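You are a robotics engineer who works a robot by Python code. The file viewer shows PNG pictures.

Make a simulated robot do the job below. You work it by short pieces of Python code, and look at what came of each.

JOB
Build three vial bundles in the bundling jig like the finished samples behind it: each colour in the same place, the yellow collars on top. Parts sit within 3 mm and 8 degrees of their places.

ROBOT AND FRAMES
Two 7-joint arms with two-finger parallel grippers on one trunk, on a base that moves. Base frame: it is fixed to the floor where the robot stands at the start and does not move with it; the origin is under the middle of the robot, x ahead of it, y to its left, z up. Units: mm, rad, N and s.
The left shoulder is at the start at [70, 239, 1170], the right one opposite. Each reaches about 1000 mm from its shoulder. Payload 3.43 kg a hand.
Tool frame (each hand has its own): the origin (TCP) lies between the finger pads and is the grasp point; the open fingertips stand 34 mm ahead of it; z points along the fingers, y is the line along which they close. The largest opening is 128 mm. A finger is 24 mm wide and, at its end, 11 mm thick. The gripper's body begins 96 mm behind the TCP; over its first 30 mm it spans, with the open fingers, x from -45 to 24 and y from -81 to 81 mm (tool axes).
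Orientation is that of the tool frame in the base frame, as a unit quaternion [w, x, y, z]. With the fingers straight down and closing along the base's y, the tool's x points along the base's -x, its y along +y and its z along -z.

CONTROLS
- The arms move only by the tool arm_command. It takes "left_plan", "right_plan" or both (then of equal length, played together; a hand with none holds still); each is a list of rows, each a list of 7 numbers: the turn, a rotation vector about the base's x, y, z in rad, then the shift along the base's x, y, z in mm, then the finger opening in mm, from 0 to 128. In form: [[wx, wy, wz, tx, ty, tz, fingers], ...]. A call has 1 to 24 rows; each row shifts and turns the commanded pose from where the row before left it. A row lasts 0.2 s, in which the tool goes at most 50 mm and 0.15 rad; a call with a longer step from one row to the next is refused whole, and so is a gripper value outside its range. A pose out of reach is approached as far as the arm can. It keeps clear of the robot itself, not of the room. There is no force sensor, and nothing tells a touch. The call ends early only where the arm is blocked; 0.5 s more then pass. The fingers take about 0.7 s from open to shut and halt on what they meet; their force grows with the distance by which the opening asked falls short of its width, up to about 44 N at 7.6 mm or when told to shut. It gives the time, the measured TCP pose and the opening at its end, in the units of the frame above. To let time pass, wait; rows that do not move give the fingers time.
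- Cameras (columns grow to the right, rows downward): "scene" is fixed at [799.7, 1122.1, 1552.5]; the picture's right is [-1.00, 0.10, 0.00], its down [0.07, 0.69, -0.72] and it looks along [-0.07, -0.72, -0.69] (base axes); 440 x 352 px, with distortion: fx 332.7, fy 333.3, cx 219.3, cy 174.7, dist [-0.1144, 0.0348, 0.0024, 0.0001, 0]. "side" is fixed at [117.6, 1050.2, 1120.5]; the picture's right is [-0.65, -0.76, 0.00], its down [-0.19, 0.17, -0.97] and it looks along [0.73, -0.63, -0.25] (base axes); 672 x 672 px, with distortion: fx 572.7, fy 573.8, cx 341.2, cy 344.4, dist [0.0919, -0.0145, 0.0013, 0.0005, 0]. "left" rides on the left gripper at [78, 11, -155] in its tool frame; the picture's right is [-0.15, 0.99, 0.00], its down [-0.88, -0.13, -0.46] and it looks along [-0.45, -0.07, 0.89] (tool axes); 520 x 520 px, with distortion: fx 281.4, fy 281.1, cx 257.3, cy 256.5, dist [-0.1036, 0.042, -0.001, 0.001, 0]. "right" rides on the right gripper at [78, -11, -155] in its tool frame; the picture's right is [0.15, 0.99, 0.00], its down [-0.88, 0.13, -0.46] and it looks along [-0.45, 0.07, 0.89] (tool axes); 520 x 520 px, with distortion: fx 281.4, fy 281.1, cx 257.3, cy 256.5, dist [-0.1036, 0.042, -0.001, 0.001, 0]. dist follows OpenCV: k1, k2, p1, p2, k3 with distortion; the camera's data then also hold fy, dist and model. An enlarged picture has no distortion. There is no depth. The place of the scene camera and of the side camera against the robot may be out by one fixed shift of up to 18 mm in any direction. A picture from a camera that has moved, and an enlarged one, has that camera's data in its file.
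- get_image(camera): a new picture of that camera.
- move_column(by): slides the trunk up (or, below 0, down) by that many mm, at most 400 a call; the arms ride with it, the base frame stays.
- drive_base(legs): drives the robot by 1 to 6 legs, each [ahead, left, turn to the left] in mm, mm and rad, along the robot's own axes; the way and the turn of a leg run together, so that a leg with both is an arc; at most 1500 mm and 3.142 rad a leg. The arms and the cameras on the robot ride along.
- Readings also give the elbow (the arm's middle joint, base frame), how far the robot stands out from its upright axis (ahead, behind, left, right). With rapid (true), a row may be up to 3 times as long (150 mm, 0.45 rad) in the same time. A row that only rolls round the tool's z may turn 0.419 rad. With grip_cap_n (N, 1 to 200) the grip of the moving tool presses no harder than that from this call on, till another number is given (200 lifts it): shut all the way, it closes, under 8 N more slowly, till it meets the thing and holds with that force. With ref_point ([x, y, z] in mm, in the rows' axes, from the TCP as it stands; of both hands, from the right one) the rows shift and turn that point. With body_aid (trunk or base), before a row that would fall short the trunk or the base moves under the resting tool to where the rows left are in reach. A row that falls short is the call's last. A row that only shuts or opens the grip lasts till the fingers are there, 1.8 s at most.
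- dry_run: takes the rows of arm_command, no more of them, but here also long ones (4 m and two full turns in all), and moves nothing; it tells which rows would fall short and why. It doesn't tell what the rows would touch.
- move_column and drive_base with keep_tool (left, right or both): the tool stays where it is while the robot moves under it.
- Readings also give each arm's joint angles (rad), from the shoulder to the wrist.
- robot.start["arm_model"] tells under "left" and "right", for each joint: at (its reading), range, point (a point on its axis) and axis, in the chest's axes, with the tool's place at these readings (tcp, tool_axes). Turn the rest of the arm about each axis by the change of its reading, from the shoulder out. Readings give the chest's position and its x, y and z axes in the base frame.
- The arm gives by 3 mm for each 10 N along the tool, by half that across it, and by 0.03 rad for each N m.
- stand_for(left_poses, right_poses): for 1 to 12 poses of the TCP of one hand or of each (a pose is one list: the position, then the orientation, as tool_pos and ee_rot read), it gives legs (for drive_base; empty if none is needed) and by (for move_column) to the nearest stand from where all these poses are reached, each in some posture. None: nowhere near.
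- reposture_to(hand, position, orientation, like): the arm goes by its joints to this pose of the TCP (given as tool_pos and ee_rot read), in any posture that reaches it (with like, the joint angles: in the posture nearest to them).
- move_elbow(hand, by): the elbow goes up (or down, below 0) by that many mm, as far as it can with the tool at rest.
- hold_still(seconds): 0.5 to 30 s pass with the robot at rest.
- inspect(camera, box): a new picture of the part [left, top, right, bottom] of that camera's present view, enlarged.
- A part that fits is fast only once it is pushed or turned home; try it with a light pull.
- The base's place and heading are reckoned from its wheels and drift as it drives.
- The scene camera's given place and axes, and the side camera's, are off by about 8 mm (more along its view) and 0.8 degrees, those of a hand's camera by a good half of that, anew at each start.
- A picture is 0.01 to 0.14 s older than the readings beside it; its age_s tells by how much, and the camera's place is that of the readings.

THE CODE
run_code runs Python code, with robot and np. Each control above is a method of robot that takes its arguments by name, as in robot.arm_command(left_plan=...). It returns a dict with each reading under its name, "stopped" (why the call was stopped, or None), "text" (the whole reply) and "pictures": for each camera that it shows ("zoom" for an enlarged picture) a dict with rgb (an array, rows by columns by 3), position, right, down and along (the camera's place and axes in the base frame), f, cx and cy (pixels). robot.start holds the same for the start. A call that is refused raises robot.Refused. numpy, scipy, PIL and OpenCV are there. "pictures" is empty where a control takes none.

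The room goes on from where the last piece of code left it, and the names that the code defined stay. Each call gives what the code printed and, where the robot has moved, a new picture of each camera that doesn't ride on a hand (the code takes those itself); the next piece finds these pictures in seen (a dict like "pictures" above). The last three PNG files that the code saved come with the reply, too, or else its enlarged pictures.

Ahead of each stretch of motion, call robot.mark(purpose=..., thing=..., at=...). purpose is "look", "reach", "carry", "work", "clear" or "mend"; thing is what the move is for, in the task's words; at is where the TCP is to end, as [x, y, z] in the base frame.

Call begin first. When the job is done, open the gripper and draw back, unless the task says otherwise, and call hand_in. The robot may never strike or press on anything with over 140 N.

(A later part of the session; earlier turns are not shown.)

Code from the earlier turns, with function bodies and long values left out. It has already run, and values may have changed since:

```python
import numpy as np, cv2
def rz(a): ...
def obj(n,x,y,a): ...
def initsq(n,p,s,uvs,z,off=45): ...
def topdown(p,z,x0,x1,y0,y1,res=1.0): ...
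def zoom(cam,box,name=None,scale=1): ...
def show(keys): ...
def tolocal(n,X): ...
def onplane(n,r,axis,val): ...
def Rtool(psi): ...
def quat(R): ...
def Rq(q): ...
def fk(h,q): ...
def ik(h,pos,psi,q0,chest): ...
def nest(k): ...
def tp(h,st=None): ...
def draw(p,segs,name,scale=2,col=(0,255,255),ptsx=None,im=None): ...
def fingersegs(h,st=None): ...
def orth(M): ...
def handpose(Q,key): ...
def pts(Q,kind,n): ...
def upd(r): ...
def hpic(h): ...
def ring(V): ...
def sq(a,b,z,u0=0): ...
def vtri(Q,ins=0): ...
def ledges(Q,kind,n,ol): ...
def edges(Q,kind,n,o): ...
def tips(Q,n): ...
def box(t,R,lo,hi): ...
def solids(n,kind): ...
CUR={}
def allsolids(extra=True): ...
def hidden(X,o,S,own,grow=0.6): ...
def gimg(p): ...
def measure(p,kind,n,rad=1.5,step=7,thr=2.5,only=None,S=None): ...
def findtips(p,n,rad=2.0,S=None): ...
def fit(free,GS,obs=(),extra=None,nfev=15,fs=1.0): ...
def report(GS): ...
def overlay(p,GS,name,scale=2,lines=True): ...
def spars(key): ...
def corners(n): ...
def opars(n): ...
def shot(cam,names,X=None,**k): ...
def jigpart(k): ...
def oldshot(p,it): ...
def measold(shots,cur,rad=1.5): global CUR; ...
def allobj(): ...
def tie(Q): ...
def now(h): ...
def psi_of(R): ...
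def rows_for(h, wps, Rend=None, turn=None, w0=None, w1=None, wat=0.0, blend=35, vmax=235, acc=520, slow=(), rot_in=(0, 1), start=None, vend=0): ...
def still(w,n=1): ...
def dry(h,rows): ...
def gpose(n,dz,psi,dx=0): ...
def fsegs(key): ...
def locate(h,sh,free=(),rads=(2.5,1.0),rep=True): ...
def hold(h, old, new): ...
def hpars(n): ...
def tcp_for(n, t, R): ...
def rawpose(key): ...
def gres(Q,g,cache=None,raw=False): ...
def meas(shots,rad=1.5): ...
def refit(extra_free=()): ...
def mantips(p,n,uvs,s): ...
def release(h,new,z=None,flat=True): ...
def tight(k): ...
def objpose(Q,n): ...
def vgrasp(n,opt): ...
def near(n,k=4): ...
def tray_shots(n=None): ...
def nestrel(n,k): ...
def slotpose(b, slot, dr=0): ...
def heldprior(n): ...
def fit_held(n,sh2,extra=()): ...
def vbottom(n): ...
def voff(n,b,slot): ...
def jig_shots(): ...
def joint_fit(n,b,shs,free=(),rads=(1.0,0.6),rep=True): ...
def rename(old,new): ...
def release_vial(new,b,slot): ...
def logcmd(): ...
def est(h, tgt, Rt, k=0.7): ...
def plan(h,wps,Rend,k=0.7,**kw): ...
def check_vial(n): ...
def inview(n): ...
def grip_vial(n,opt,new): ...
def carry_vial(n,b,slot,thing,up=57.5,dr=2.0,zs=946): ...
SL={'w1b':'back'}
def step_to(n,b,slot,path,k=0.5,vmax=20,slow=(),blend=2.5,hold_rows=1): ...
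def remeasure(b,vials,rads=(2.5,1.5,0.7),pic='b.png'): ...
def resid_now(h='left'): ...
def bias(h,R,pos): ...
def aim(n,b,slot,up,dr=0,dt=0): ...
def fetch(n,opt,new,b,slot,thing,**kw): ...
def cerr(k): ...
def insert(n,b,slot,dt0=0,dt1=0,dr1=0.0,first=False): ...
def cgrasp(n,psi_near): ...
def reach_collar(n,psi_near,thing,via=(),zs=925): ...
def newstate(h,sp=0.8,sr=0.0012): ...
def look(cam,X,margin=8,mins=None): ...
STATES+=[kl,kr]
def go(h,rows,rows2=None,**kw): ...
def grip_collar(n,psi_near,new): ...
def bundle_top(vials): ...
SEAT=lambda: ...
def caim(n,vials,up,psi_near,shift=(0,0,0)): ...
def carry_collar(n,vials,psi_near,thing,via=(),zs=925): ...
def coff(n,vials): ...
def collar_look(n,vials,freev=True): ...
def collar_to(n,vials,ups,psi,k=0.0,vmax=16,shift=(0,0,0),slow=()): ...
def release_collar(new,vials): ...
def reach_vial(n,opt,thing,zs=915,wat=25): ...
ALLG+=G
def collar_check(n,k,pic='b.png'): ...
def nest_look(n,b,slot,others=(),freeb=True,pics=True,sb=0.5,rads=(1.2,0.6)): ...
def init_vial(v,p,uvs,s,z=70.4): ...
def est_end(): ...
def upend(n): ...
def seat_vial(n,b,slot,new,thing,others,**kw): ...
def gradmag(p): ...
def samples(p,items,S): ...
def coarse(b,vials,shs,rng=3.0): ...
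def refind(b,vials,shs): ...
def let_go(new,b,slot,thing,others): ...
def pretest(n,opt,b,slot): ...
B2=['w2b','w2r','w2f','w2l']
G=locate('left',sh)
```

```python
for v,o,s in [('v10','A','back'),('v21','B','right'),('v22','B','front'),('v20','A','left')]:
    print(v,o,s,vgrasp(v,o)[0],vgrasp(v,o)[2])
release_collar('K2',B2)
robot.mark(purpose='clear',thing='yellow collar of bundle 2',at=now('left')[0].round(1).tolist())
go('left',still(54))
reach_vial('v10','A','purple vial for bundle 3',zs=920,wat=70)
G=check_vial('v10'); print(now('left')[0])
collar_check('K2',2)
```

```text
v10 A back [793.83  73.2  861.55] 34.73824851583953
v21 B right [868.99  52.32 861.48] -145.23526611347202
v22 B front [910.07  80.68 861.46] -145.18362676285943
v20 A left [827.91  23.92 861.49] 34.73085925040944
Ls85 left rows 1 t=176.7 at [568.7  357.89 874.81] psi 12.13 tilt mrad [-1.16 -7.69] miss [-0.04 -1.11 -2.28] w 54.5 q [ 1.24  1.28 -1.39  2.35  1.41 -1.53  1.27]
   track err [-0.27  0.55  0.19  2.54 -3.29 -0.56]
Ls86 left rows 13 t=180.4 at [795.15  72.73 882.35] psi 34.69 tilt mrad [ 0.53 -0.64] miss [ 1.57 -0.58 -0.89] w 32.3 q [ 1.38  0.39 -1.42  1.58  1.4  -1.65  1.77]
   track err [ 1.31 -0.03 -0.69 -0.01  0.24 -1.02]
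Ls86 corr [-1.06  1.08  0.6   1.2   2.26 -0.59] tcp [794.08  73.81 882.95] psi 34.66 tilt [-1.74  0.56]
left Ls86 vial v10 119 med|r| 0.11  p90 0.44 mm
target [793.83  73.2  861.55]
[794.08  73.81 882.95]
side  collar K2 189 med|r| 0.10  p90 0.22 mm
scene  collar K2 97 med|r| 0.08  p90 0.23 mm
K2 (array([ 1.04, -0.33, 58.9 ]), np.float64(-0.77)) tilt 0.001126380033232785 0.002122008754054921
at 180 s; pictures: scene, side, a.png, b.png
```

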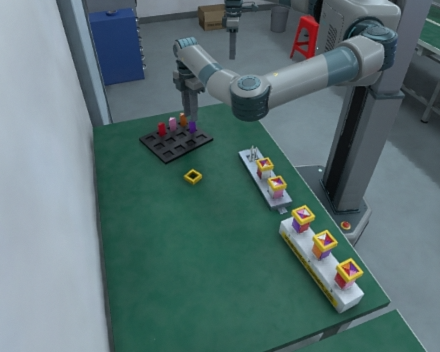

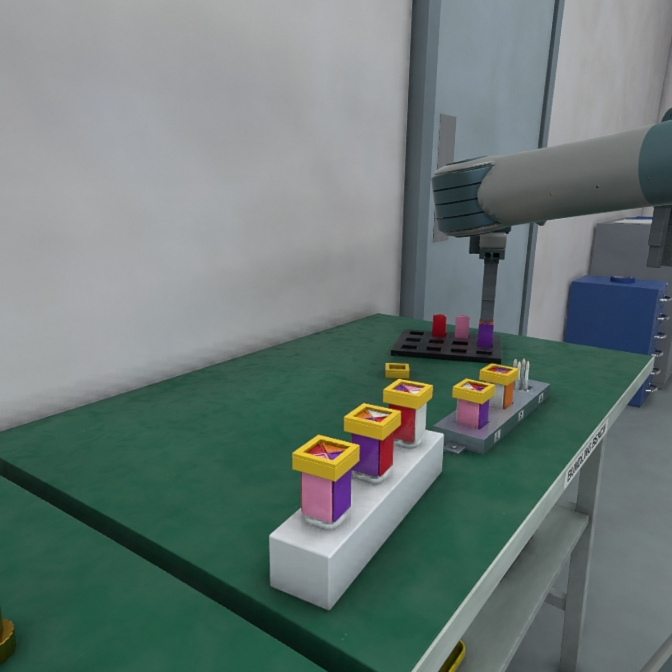

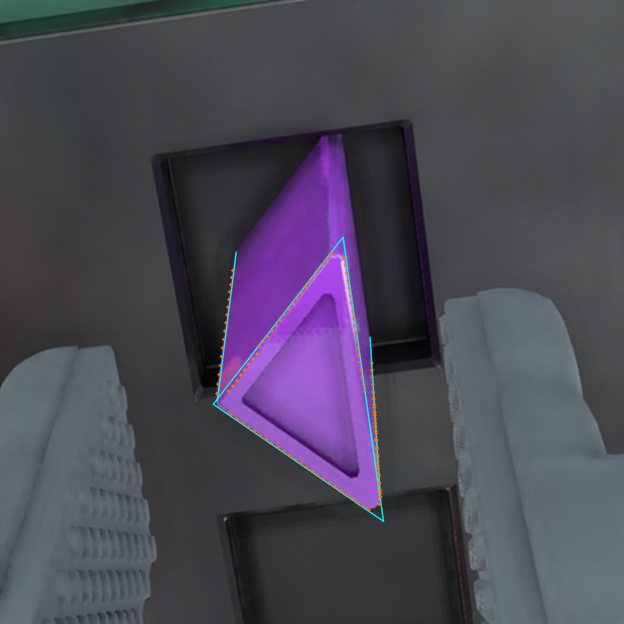

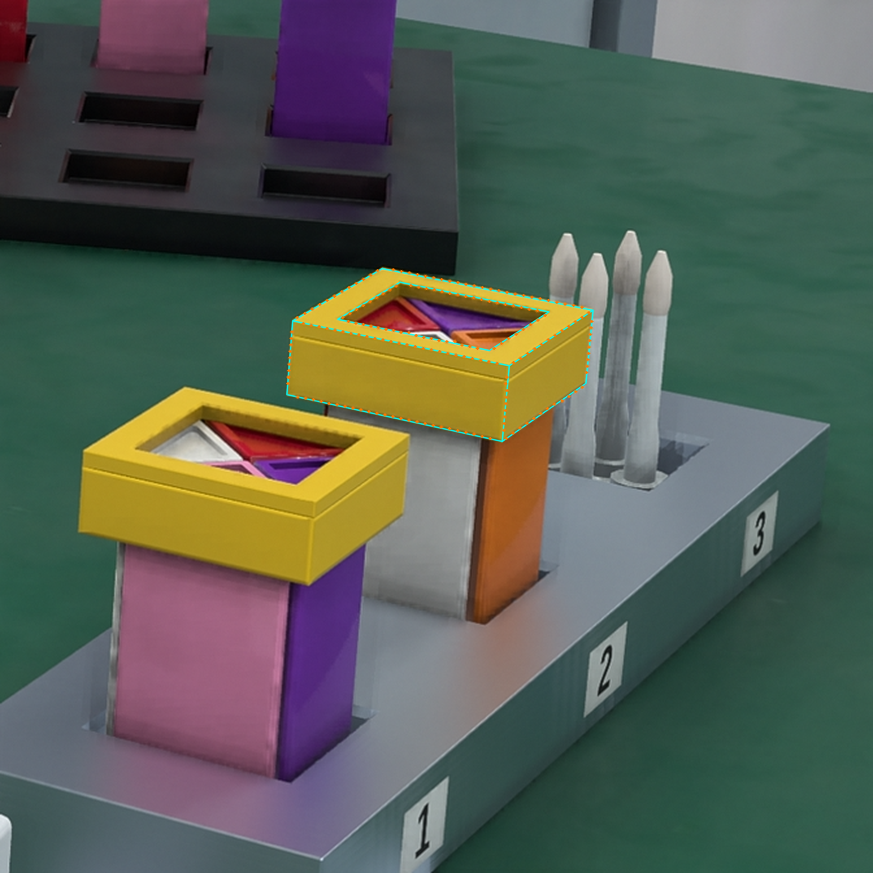

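```python
ALLG.extend(G); STATES.append(CUR['left'])
grip_vial('v10','A','h9')
carry_vial('h9','n3','back','purple vial for bundle 3',up=55,dr=0)
_=nest_look('h9','n3','back',[])
```

```text
Ls87 left rows 4 t=182.8 at [794.13  73.08 861.05] psi 34.86 tilt mrad [ 0.43 -0.35] miss [ 0.24 -0.27 -0.35] w 15.3 q [ 1.36  0.39 -1.44  1.58  1.38 -1.62  1.77]
   track err [ 0.48  0.78 -0.45  0.76  1.58  0.88]
Ls87 corr [ 0.2   1.44  1.39 -1.63 -1.02 -0.13] tcp [794.32  74.52 862.44] psi 34.85 tilt [ 1.44 -1.98]
{'h9_x': -1.16, 'h9_y': 0.44, 'h9_z': -22.88, 'h9_a': 89.89, 'h9_p': 0.0, 'h9_q': -0.0}
h9 [ -0.56   1.47 -22.5   90.5   12.04  18.08]
Ls88 left rows 19 t=187.7 at [597.44 269.7  927.88] psi -77.57 tilt mrad [19.17 -7.73] miss [ 0.06 -2.42 -2.05] w 15.3 q [ 1.4   1.03 -1.36  2.35  1.53 -1.66 -0.04]
   track err [ 0.74 -0.2  -1.11 -1.45  1.4   0.26]
Ls88 corr [-0.15  0.09  0.46 -0.49 -0.02 -0.29] tcp [597.29 269.79 928.35] psi -77.59 tilt [19.19 -8.22]
Ls88 corr [-0.21  0.1   0.52 -0.53 -0.56 -0.22] tcp [597.24 269.81 928.4 ] tilt [19.73 -8.26]
h9 [ -0.7    1.6  -22.37  90.34   1.56  15.97] sd [0.1  0.05 0.21 0.17 1.92 1.1 ]
left Ls88 vial h9 94 med|r| 0.08  p90 0.21 mm
side  vial h9 77 med|r| 0.07  p90 0.20 mm
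scene  vial h9 31 med|r| 0.09  p90 0.39 mm
h9 vs n3 back: bottom (radial,tang,up) [ 0.73 -1.62 53.57] top [ 0.65 -1.04 53.56] yaw -0.10
base (array([-0.74,  1.04,  7.9 ]), np.float64(-0.12)) cerr [ 0.53 -0.1  -0.6  -1.99  0.84  0.05]
at 188 s; pictures: scene, side, a.png, b.png
```

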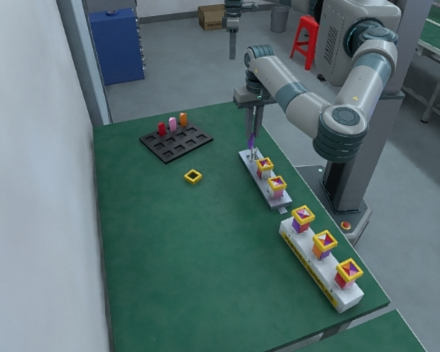

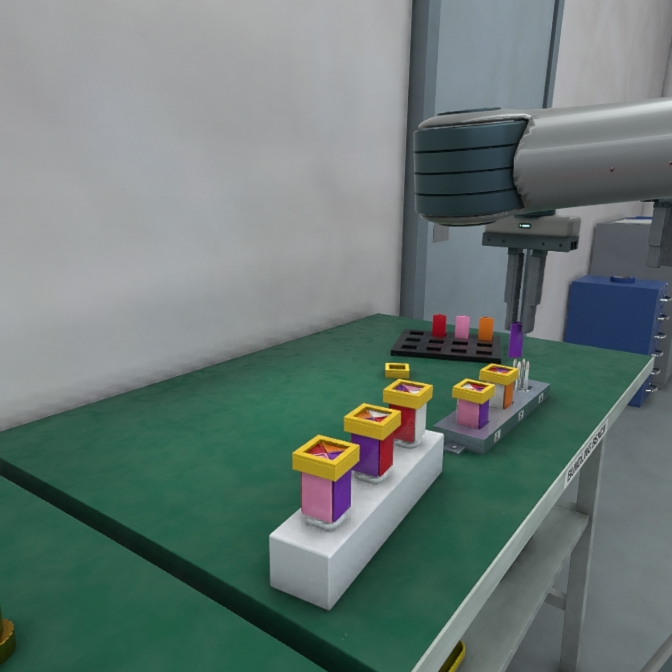

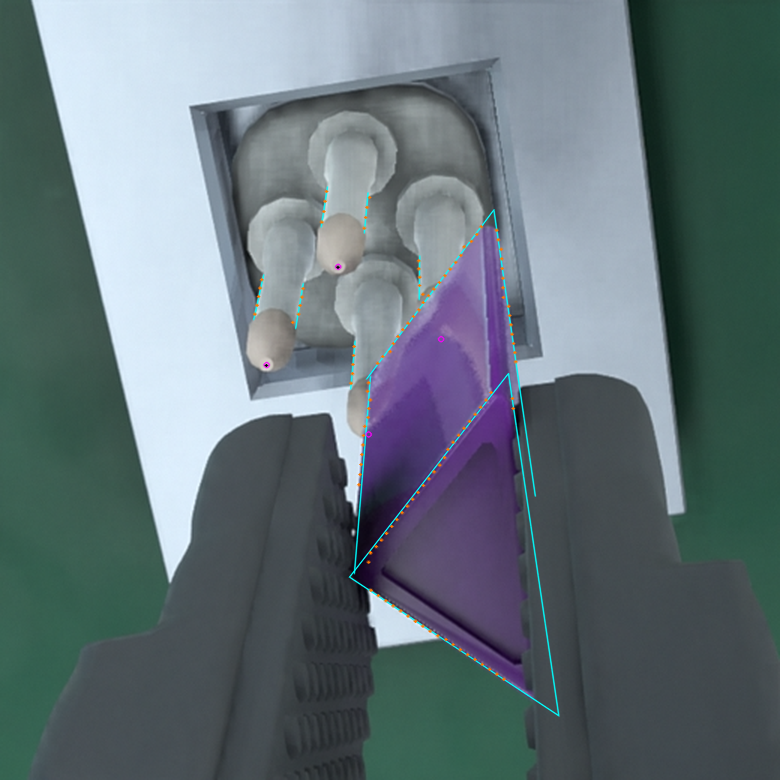

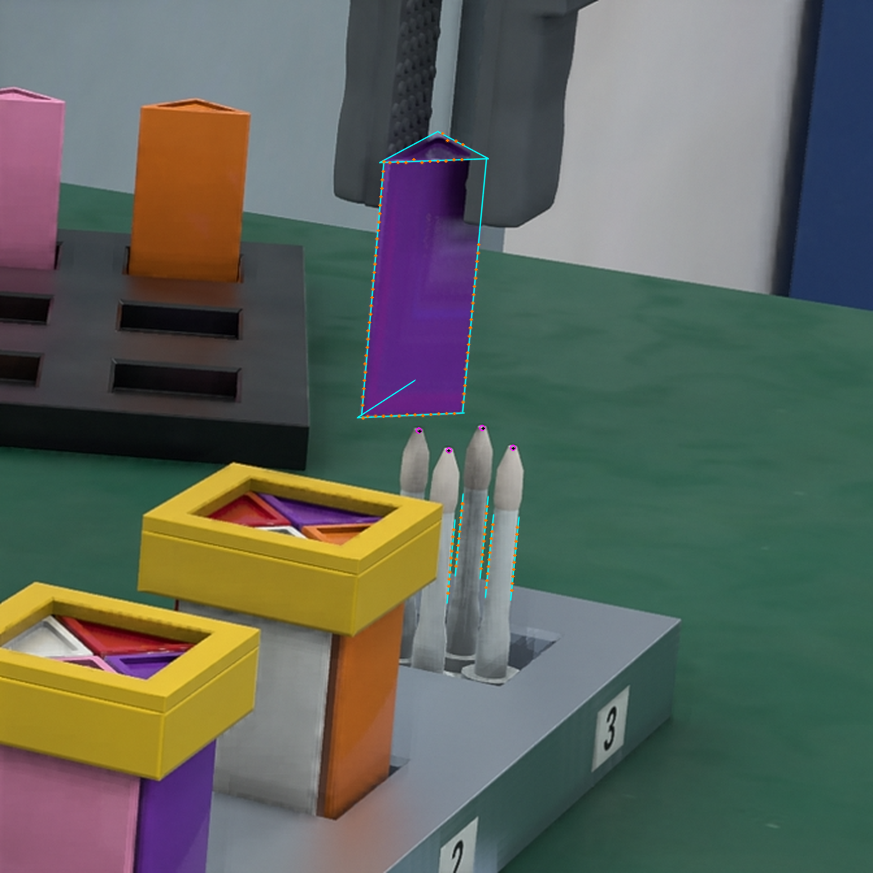

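```python
robot.mark(purpose='carry',thing='purple vial for bundle 3',at=(now('left')[0]-[0,0,44]).round(1).tolist())
_=seat_vial('h9','n3','back','w3b','purple vial of bundle 3',[],first=True)
```

```text
expected end error [ 0.37 -0.31  0.24 -2.24  1.22  0.13]
Ls89 left rows 9 t=189.8 at [595.57 268.7  883.34] psi -77.49 tilt mrad [15.28  1.3 ] miss [-1.05 -1.96  0.42] w 15.3 q [ 1.31  1.03 -1.42  2.35  1.4  -1.61 -0.05]
   track err [-0.52 -2.05 -0.18 -2.97  1.85 -1.95]
Ls89 corr [ 0.32  1.69 -0.11 -0.82 -0.48 -1.73] tcp [595.89 270.38 883.23] psi -77.59 tilt [15.76  0.45]
Ls89 corr [ 0.19  1.6  -0.13 -0.06 -1.93 -1.94] tcp [595.75 270.29 883.21] tilt [17.22  1.21]
h9 [ -0.74   1.47 -22.38  89.88   0.7   14.5 ] sd [0.09 0.04 0.19 0.17 2.01 1.17]
left Ls89 vial h9 99 med|r| 0.06  p90 0.30 mm
side  vial h9 28 med|r| 0.11  p90 0.18 mm
scene  vial h9 29 med|r| 0.15  p90 0.81 mm
h9 vs n3 back: bottom (radial,tang,up) [-0.61 -0.15  8.37] top [-0.75 -0.05  8.37] yaw -0.28
base (array([-0.62,  1.12,  7.9 ]), np.float64(-0.4)) cerr [-0.34 -0.46 -0.31 -3.02 -0.08 -3.89]
h9 vs n3 back: bottom (radial,tang,up) [-0.61 -0.15  8.37] top [-0.75 -0.05  8.37] yaw -0.28
Ls90 left rows 1 t=190.5 at [596.16 270.02 882.85] psi -77.18 tilt mrad [15.66  1.24] miss [ 0.41 -0.27 -0.36] w 23.6 q [ 1.31  1.02 -1.42  2.35  1.4  -1.61 -0.04]
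   track err [ 0.07 -0.73 -0.67 -3.11  1.46  3.55]
Ls90 corr [-0.42  0.88 -0.15 -0.93 -0.28 -0.67] tcp [595.74 270.9  882.7 ] psi -77.21 tilt [15.94  0.3 ]
coarse (np.float64(-0.5), np.float64(1.0))
w3b vs n3 back: bottom (radial,tang,up) [ 0.06 -0.39 -0.06] top [ 0.43  0.02 -0.06] yaw -0.45
base (array([-0.68,  1.1 ,  7.9 ]), np.float64(-0.11))
at 191 s; pictures: scene, side, c.png, a.png, b.png
```

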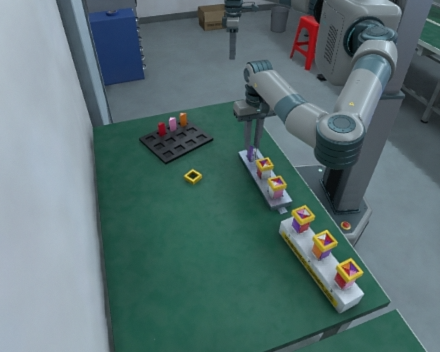

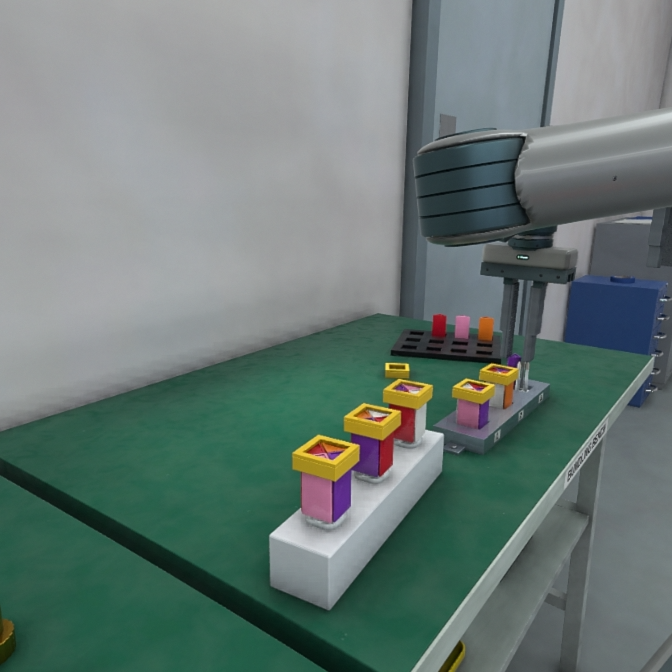

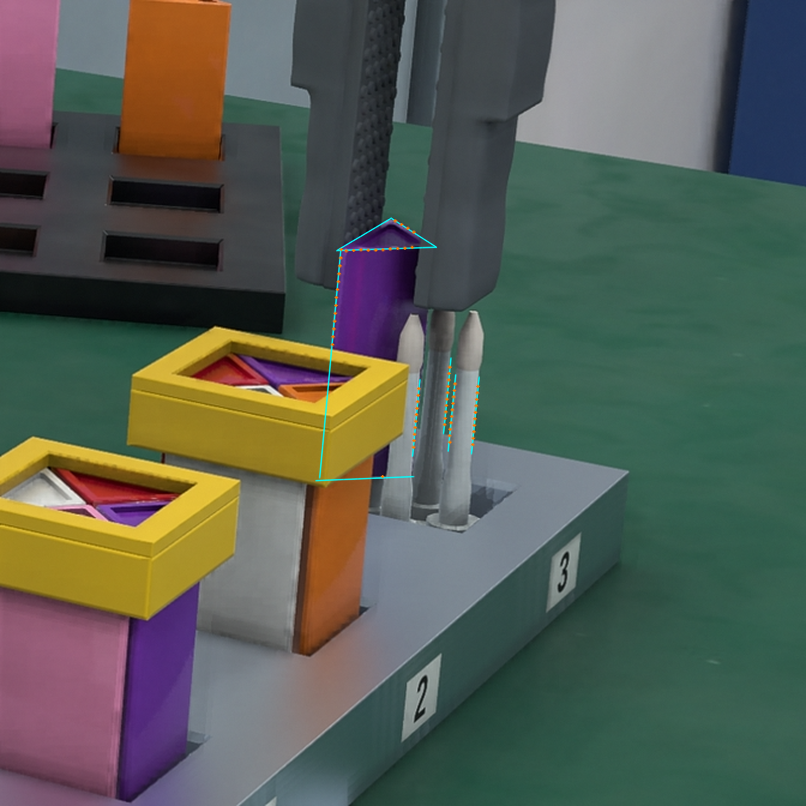

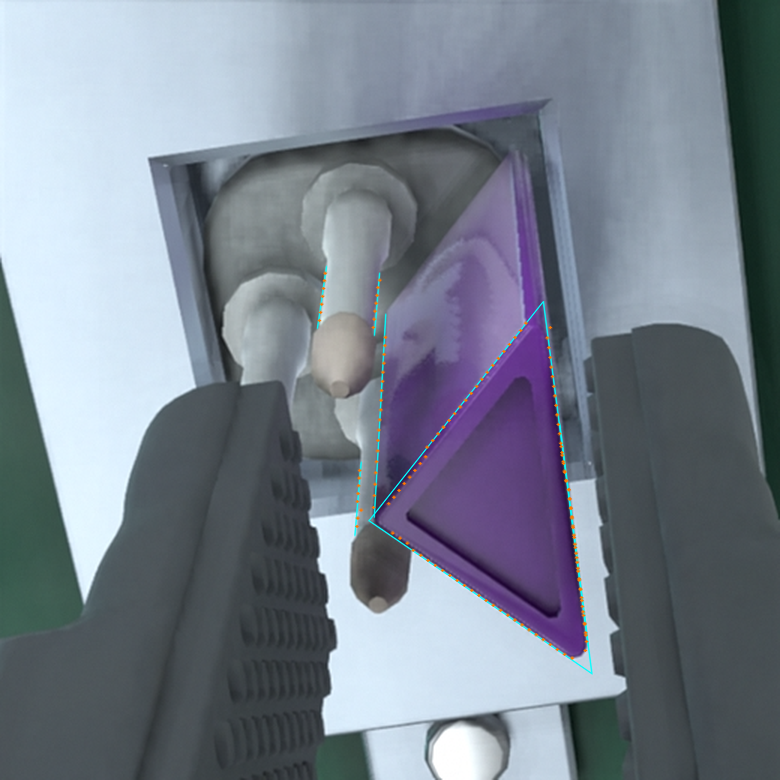

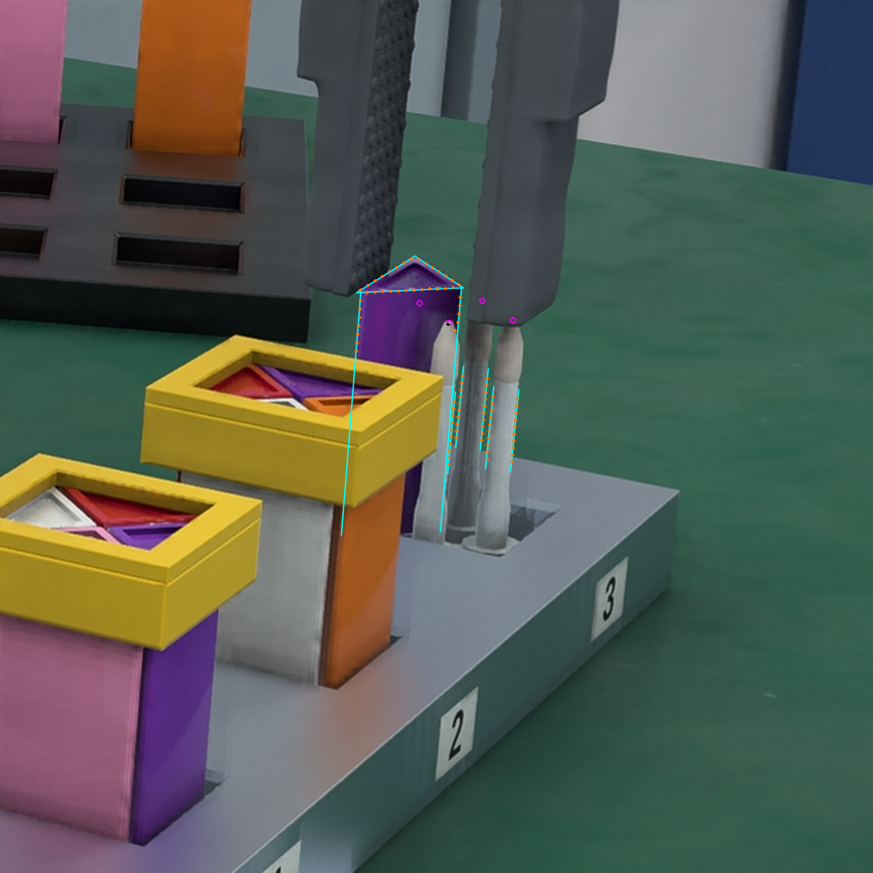

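```python
fetch('v21','B','h10','n3','right','pink vial for bundle 3')
_=nest_look('h10','n3','right',['w3b'])
```

```text
Ls91 left rows 12 t=194.4 at [867.37  49.98 882.38] psi -145.10 tilt mrad [ 0.71 -2.7 ] miss [-1.52 -1.79 -0.13] w 32.3 q [ 1.44  0.25 -1.48  1.23  1.43 -1.58 -1.56]
   track err [-1.87 -1.64 -0.94 -1.86  1.5   2.15]
Ls91 corr [ 0.37  1.99 -0.4   0.47  0.81 -2.45] tcp [867.74  51.97 881.98] psi -145.24 tilt [-0.11 -2.23]
left Ls91 vial v21 115 med|r| 0.09  p90 0.43 mm
target [868.99  52.32 861.48]
Ls92 left rows 4 t=196.3 at [870.59  50.62 862.47] psi -145.26 tilt mrad [-1.81  5.42] miss [ 1.85 -1.63  1.44] w 15.5 q [ 1.42  0.24 -1.49  1.21  1.41 -1.56 -1.58]
   track err [ 0.34 -1.29  0.1   4.    3.97 -0.62]
Ls92 corr [-1.14  1.02 -0.84 -1.25  1.2  -0.34] tcp [869.45  51.64 861.63] psi -145.28 tilt [-3.01  4.17]
{'h10_x': -0.01, 'h10_y': -1.89, 'h10_z': -22.16, 'h10_a': -89.96, 'h10_p': -0.0, 'h10_q': 0.01}
h10 [  0.21  -1.12 -22.25 -90.47   4.5    7.58]
Ls93 left rows 24 t=201.6 at [592.52 257.52 933.07] psi 13.30 tilt mrad [-8.11 -5.73] miss [ 2.65 -0.43  1.28] w 15.5 q [ 1.37  0.99 -1.33  2.35  1.55 -1.69  1.58]
   track err [ 1.85 -0.69  0.54  3.48  5.32 -0.47]
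Ls93 corr [ 0.3   0.22  0.13  0.7   0.99 -0.51] tcp [592.82 257.74 933.2 ] psi 13.27 tilt [-9.1  -5.03]
Ls93 corr [ 0.13  0.23  0.19  0.62 -0.08 -0.69] tcp [592.64 257.75 933.26] tilt [-8.03 -5.11]
h10 [  0.56  -1.28 -22.25 -90.35  -0.63  15.13] sd [0.07 0.04 0.13 0.19 1.69 1.46]
left Ls93 vial h10 82 med|r| 0.05  p90 0.16 mm
side  vial h10 71 med|r| 0.03  p90 0.11 mm
scene  vial h10 31 med|r| 0.12  p90 0.26 mm
h10 vs n3 right: bottom (radial,tang,up) [ 2.85  1.53 58.53] top [ 3.49  2.05 58.53] yaw 0.12
w3b vs n3 back: bottom (radial,tang,up) [ 0.2  -0.16 -0.07] top [ 0.38 -0.15 -0.07] yaw -0.40
base (array([-0.63,  1.06,  7.9 ]), np.float64(-0.17)) cerr [ 1.97 -0.46  0.73  4.09  5.24 -1.16]
at 202 s; pictures: scene, side, a.png, b.png
```

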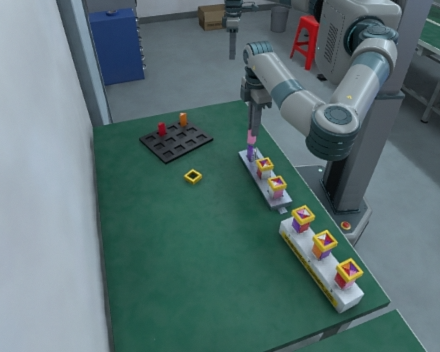

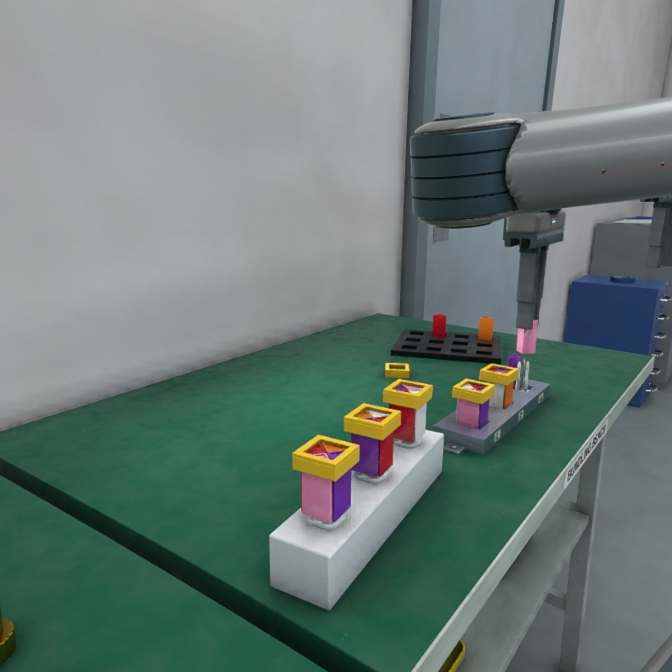

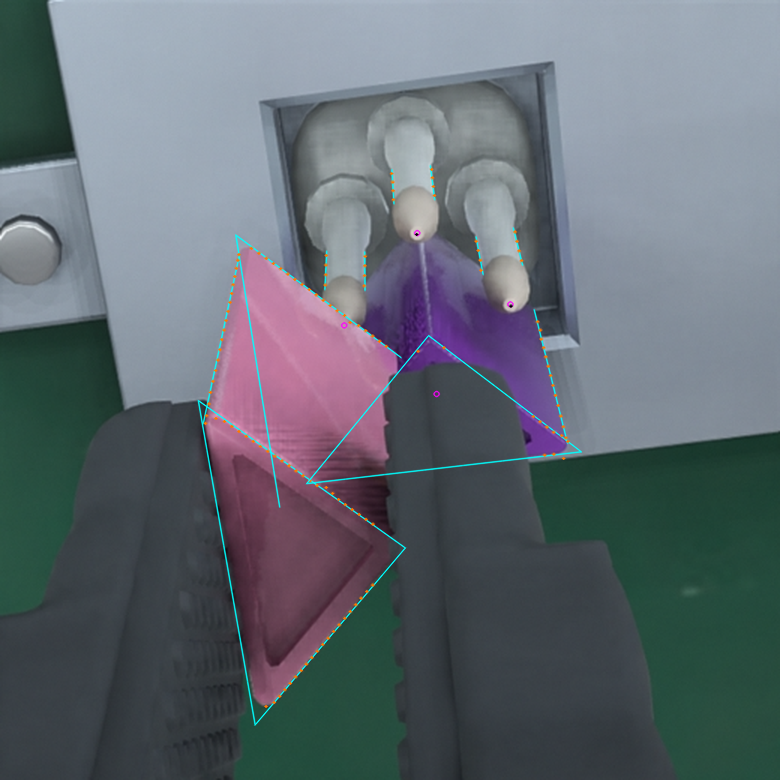

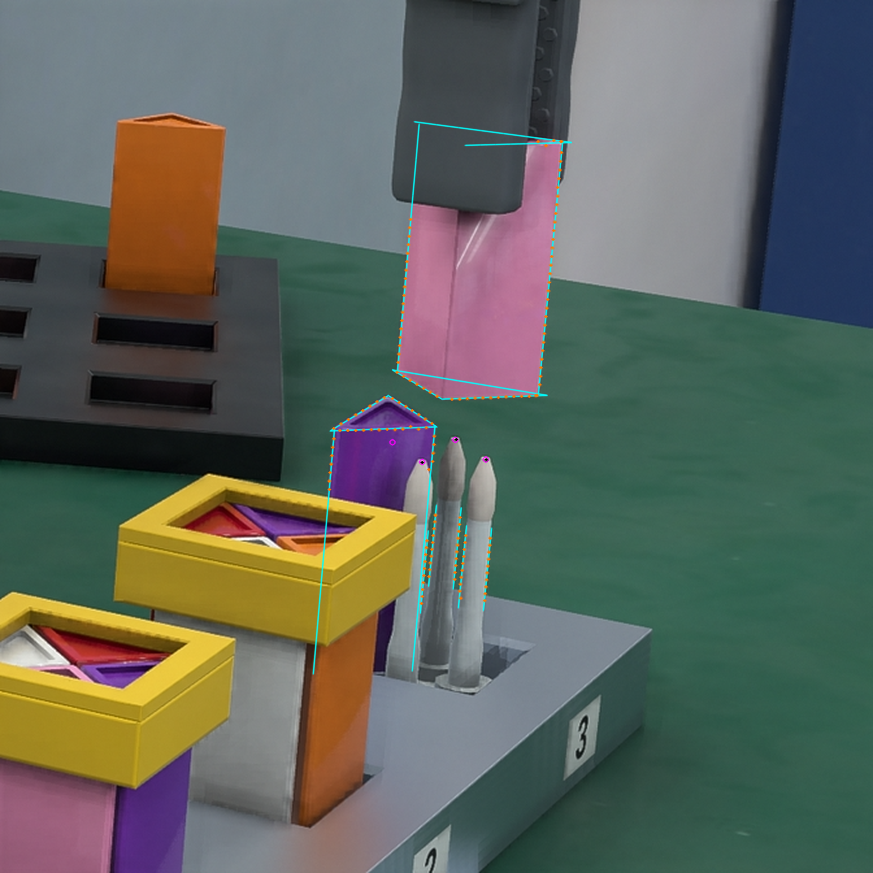

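```python
robot.mark(purpose='carry',thing='pink vial for bundle 3',at=(now('left')[0]-[0,0,44]).round(1).tolist())
_=seat_vial('h10','n3','right','w3r','pink vial of bundle 3',['w3b'],dt0=-0.5)
```

```text
expected end error [ 1.13 -0.65  0.76  1.41  2.34 -2.16]
Ls94 left rows 10 t=204.3 at [589.46 261.56 886.76] psi 13.37 tilt mrad [  3.94 -14.54] miss [-1.    0.47 -1.98] w 15.5 q [ 1.29  1.01 -1.4   2.36  1.42 -1.61  1.56]
   track err [ 0.97  0.01 -1.24  1.48  2.42 -1.01]
Ls94 corr [ 0.55  1.22  0.63  0.87  0.62 -1.45] tcp [590.01 262.78 887.39] psi 13.29 tilt [  3.29 -13.68]
Ls94 corr [ 0.44  1.17  0.62  1.34 -0.38 -1.64] tcp [589.89 262.74 887.37] tilt [  4.29 -13.21]
h10 [  0.6   -1.3  -22.4  -90.4   -3.41  12.1 ] sd [0.08 0.04 0.14 0.23 2.02 1.84]
left Ls94 vial h10 85 med|r| 0.06  p90 0.17 mm
side  vial h10 40 med|r| 0.16  p90 0.25 mm
scene  vial h10 8 med|r| 0.21  p90 1.46 mm
h10 vs n3 right: bottom (radial,tang,up) [-0.98  0.4  12.51] top [-1.07  0.52 12.51] yaw 0.26
w3b vs n3 back: bottom (radial,tang,up) [ 0.01 -0.11 -0.33] top [ 0.43  0.16 -0.33] yaw 0.46
base (array([0.02, 0.8 , 7.9 ]), np.float64(-0.33)) cerr [ 1.41  1.18 -0.63  2.83  2.04 -2.65]
h10 vs n3 right: bottom (radial,tang,up) [-0.98  0.4  12.51] top [-1.07  0.52 12.51] yaw 0.26
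Ls95 left rows 1 t=205.1 at [590.16 260.8  888.47] psi 13.38 tilt mrad [  2.65 -12.42] miss [ 0.27 -1.94  1.1 ] w 25.6 q [ 1.3   1.01 -1.4   2.36  1.42 -1.62  1.56]
   track err [ 1.68 -0.76  0.47  3.61  3.7  -0.89]
Ls95 corr [-0.43  0.43 -0.85 -0.64  0.46 -1.38] tcp [589.73 261.23 887.61] psi 13.30 tilt [  2.18 -13.06]
coarse (np.float64(0.0), np.float64(1.25))
w3b vs n3 back: bottom (radial,tang,up) [ 0.25 -0.35 -0.1 ] top [ 0.67 -0.31 -0.1 ] yaw 1.26
w3r vs n3 right: bottom (radial,tang,up) [ 0.49 -0.28  0.16] top [ 0.74 -0.04  0.16] yaw -0.81
base (array([0.57, 1.11, 7.9 ]), np.float64(-0.58))
at 205 s; pictures: scene, side, c.png, a.png, b.png
```

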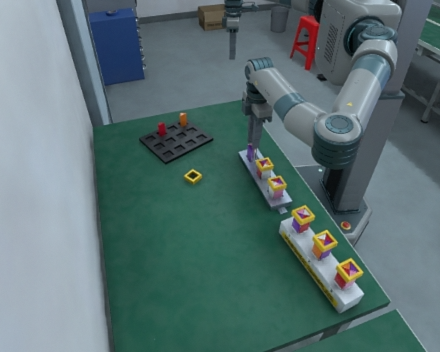

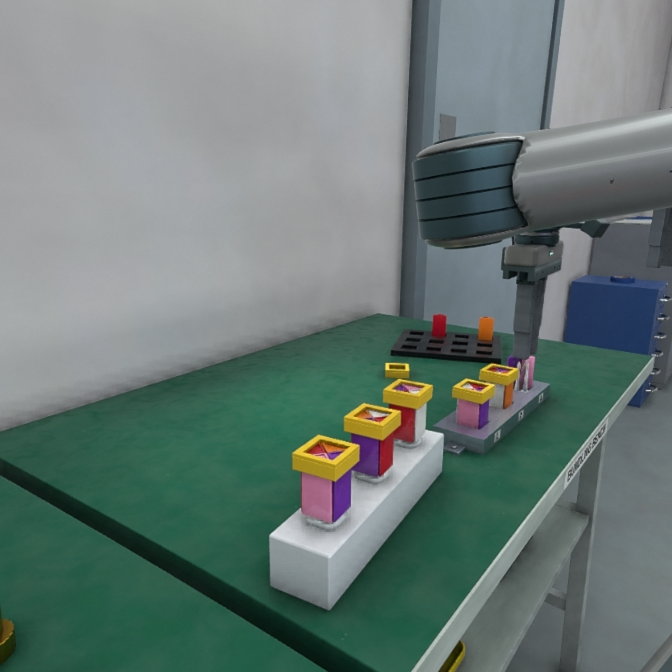

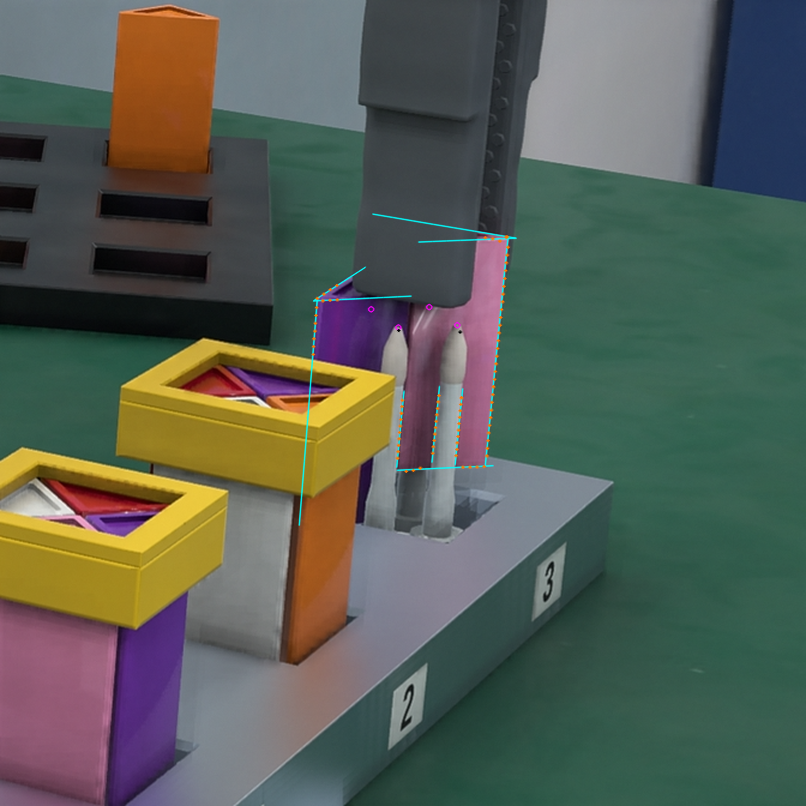

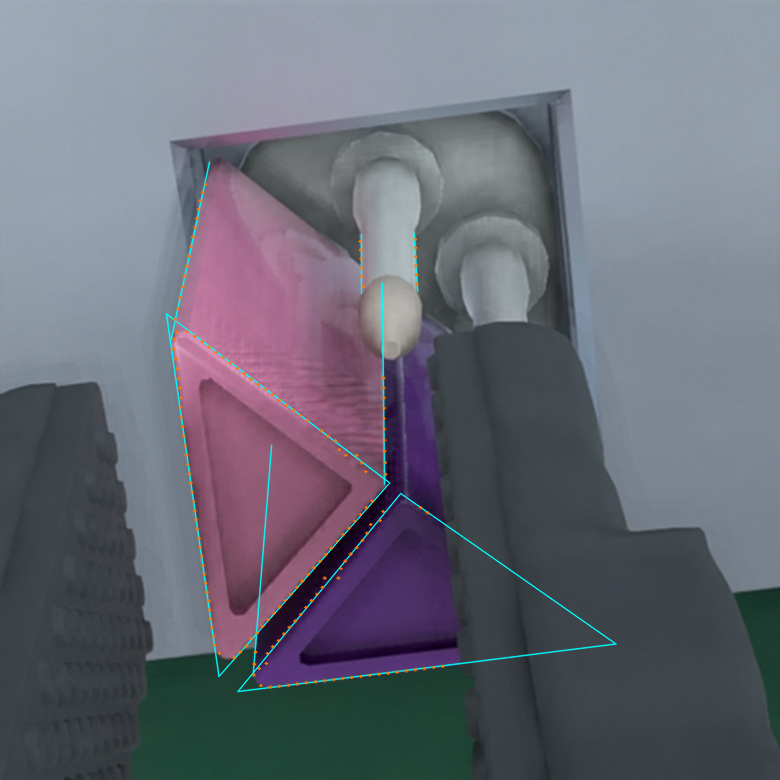

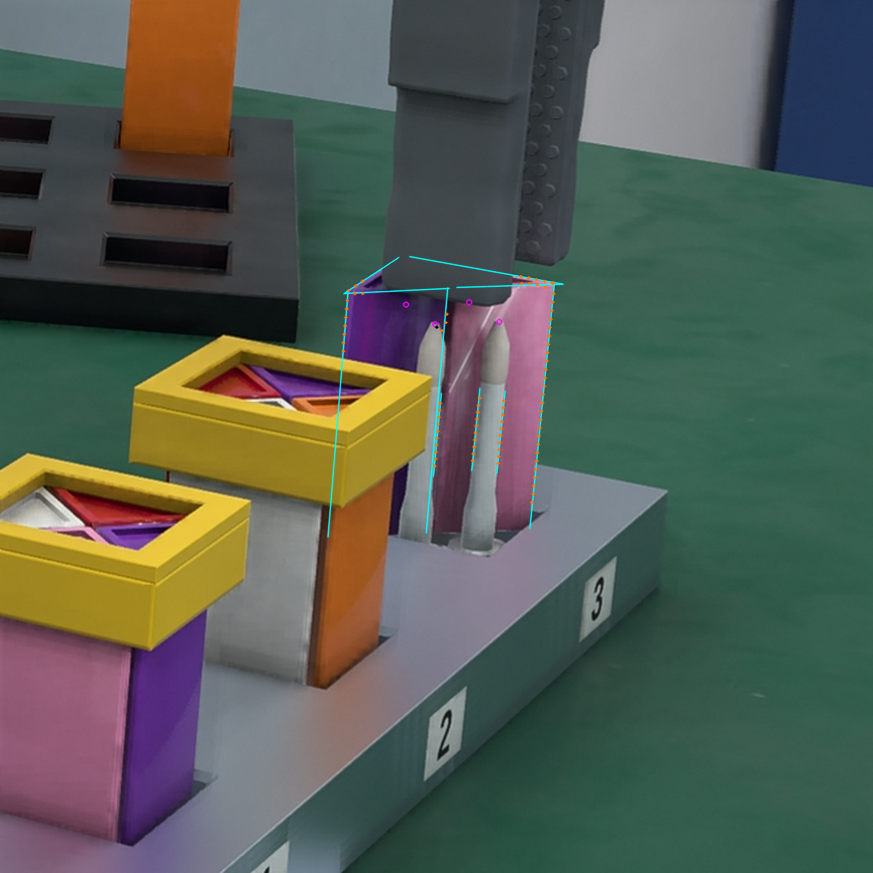

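```python
fetch('v22','B','h11','n3','front','red vial for bundle 3')
_=nest_look('h11','n3','front',['w3b','w3r'])
```

```text
Ls96 left rows 22 t=210.9 at [911.72  77.6  883.38] psi -144.84 tilt mrad [-5.06  3.17] miss [-0.19 -2.63 -0.23] w 32.1 q [ 1.45  0.22 -1.47  1.02  1.43 -1.58 -1.73]
   track err [ 1.06 -2.95 -0.62  3.69  1.44  5.14]
Ls96 corr [-0.35  2.14  0.05 -0.17  0.97 -0.93] tcp [911.37  79.74 883.43] psi -144.89 tilt [-6.02  3.01]
left Ls96 vial v22 114 med|r| 0.17  p90 0.59 mm
target [910.07  80.68 861.46]
Ls97 left rows 4 t=213.3 at [912.19  78.71 861.91] psi -145.33 tilt mrad [-1.32  0.52] miss [ 1.78 -1.71  0.46] w 15.5 q [ 1.42  0.22 -1.47  1.01  1.41 -1.55 -1.75]
   track err [ 2.49 -2.53 -0.11  3.32  4.01 -0.03]
Ls97 corr [-1.8   1.44 -0.48 -0.09 -0.25 -1.75] tcp [910.39  80.14 861.43] psi -145.43 tilt [-1.07  0.43]
{'h11_x': -0.05, 'h11_y': -1.79, 'h11_z': -21.97, 'h11_a': -89.75, 'h11_p': -0.0, 'h11_q': 0.0}
h11 [ -0.26  -1.32 -21.9  -91.34  -6.61   9.32]
Ls98 left rows 14 t=217.1 at [578.34 265.29 929.71] psi -76.24 tilt mrad [-6.48 -2.82] miss [ 0.82 -2.05 -1.83] w 15.5 q [ 1.4   1.03 -1.39  2.4   1.55 -1.66  0.02]
   track err [ 1.5  -3.14 -2.42  3.71  0.82 -0.54]
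Ls98 corr [-1.48  1.54  0.63 -0.44 -0.09 -0.63] tcp [576.86 266.83 930.34] psi -76.28 tilt [-6.38 -3.25]
Ls98 corr [-1.35  1.68  0.83 -1.01  1.06 -0.57] tcp [576.99 266.97 930.55] tilt [-7.54 -3.83]
h11 [ -0.49  -1.26 -21.66 -90.42   8.6   12.32] sd [0.09 0.05 0.19 0.17 1.96 1.33]
left Ls98 vial h11 83 med|r| 0.10  p90 0.38 mm
side  vial h11 70 med|r| 0.10  p90 0.22 mm
scene  vial h11 29 med|r| 0.16  p90 0.77 mm
h11 vs n3 front: bottom (radial,tang,up) [ 2.58  1.2  56.41] top [ 2.81  0.64 56.41] yaw 0.98
w3b vs n3 back: bottom (radial,tang,up) [ 0.46  0.07 -0.08] top [ 0.53 -0.15 -0.08] yaw 1.29
w3r vs n3 right: bottom (radial,tang,up) [ 0.39 -0.26  0.2 ] top [ 0.48 -0.16  0.2 ] yaw -0.99
base (array([0.49, 1.09, 7.9 ]), np.float64(-0.62)) cerr [ 0.15 -1.46 -1.58  2.7   1.88 -1.11]
at 217 s; pictures: scene, side, a.png, b.png
```

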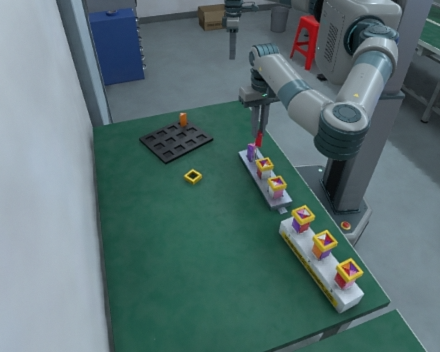

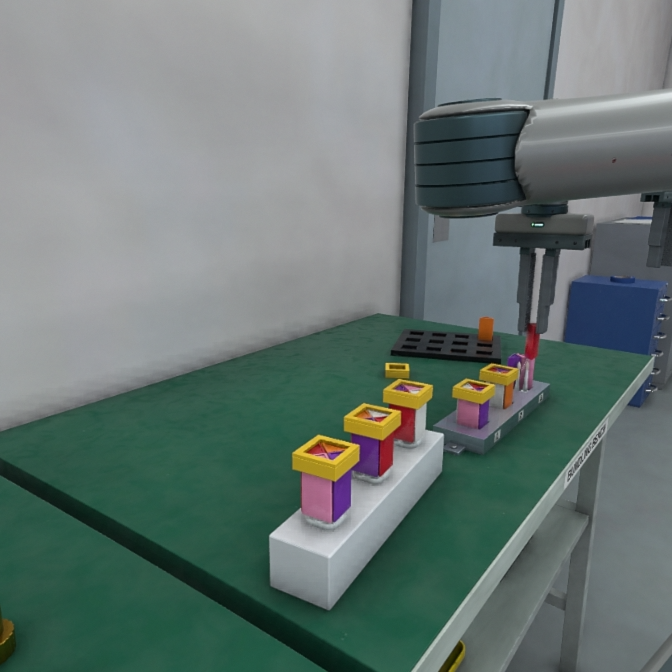

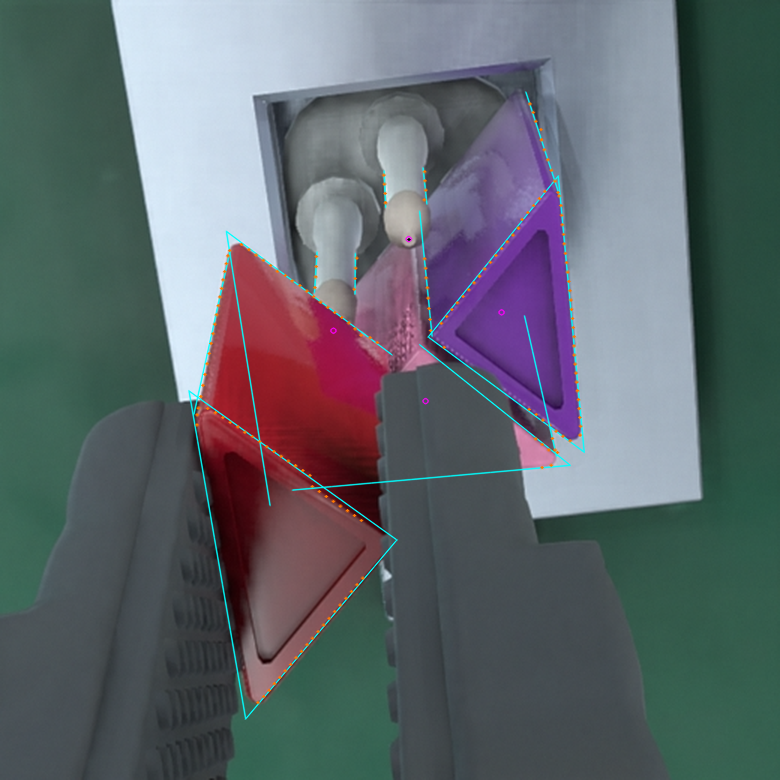

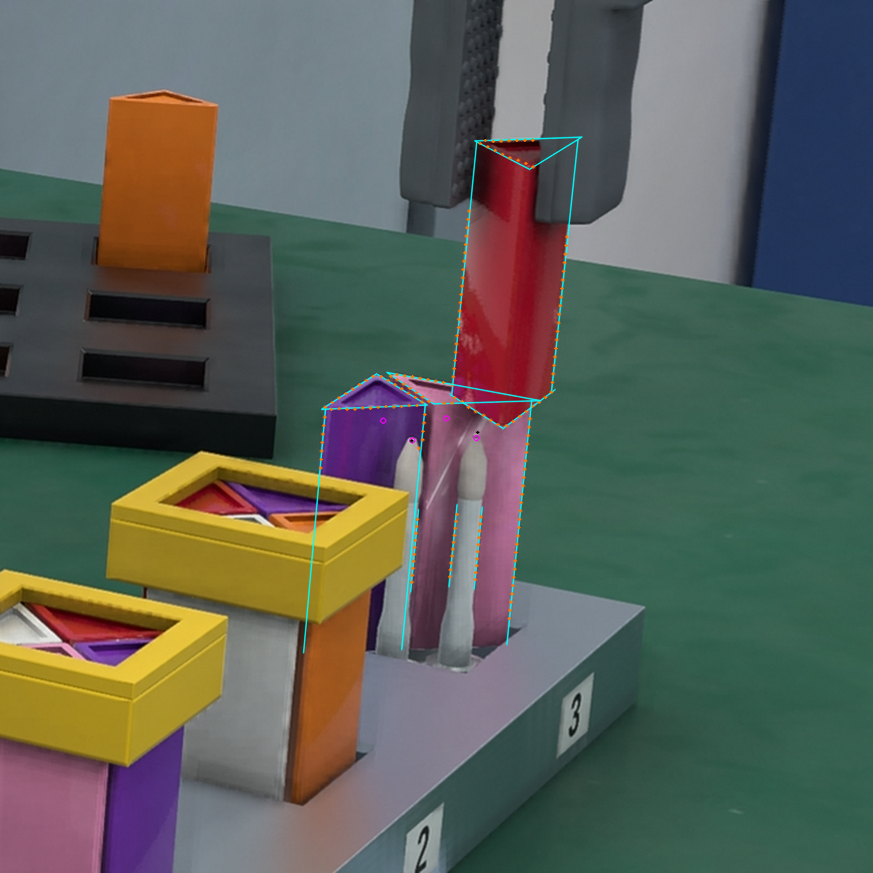

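```python
robot.mark(purpose='carry',thing='red vial for bundle 3',at=(now('left')[0]-[0,0,42]).round(1).tolist())
_=seat_vial('h11','n3','front','w3f','red vial of bundle 3',['w3b','w3r'],dt0=-0.6,dr1=0.2)
```

```text
expected end error [ 0.18 -0.72 -1.02  1.42  1.17 -2.55]
Ls99 left rows 9 t=219.2 at [581.05 264.7  888.88] psi -76.28 tilt mrad [-17.02   5.7 ] miss [ 1.54 -2.5   0.68] w 15.5 q [ 1.32  1.02 -1.43  2.37  1.44 -1.62  0.01]
   track err [ 1.7  -3.96 -0.9   1.57  4.25  3.35]
Ls99 corr [-0.95  1.    0.07 -0.67 -0.06  0.29] tcp [580.11 265.7  888.95] psi -76.27 tilt [-16.97   5.02]
Ls99 corr [-0.92  1.01  0.16 -0.49  0.19  0.39] tcp [580.13 265.71 889.05] tilt [-17.22   5.2 ]
h11 [ -0.21  -1.1  -21.75 -90.49   2.25   8.56] sd [0.08 0.04 0.17 0.16 1.92 1.26]
left Ls99 vial h11 86 med|r| 0.05  p90 0.38 mm
side  vial h11 47 med|r| 0.07  p90 0.23 mm
scene  vial h11 21 med|r| 0.15  p90 0.58 mm
h11 vs n3 front: bottom (radial,tang,up) [ 0.18  1.75 14.83] top [-0.2   2.11 14.83] yaw 0.74
w3b vs n3 back: bottom (radial,tang,up) [ 0.63 -0.21 -0.  ] top [ 0.65 -0.5  -0.  ] yaw 1.86
w3r vs n3 right: bottom (radial,tang,up) [-0.11 -0.07  0.31] top [-0.17 -0.14  0.31] yaw -1.90
base (array([0.05, 1.3 , 7.9 ]), np.float64(-0.44)) cerr [ 0.77 -2.95 -0.73  1.08  4.45  3.74]
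h11 vs n3 front: bottom (radial,tang,up) [ 0.18  1.75 14.83] top [-0.2   2.11 14.83] yaw 0.74
Ls100 left rows 1 t=220.2 at [579.57 265.04 888.38] psi -76.27 tilt mrad [-13.79   4.64] miss [-0.56 -0.67 -0.66] w 22.4 q [ 1.32  1.02 -1.43  2.38  1.44 -1.62  0.01]
   track err [ 0.21 -3.62 -1.4   0.51  1.02  3.55]
Ls100 corr [ 0.19  1.21  0.68 -0.82 -0.16 -0.28] tcp [579.76 266.25 889.07] psi -76.29 tilt [-13.62   3.82]
coarse (np.float64(-0.25), np.float64(-0.75))
w3b vs n3 back: bottom (radial,tang,up) [-0.12 -0.77 -0.11] top [-0.32 -0.45 -0.12] yaw 0.17
w3r vs n3 right: bottom (radial,tang,up) [ 0.97 -0.09 -0.48] top [ 1.04 -0.18 -0.48] yaw -1.75
w3f vs n3 front: bottom (radial,tang,up) [ 0.46  0.63 -0.12] top [ 0.06  0.81 -0.12] yaw -0.24
base (array([ 0.09, -0.94,  7.9 ]), np.float64(-0.13))
at 220 s; pictures: scene, side, c.png, a.png, b.png
```

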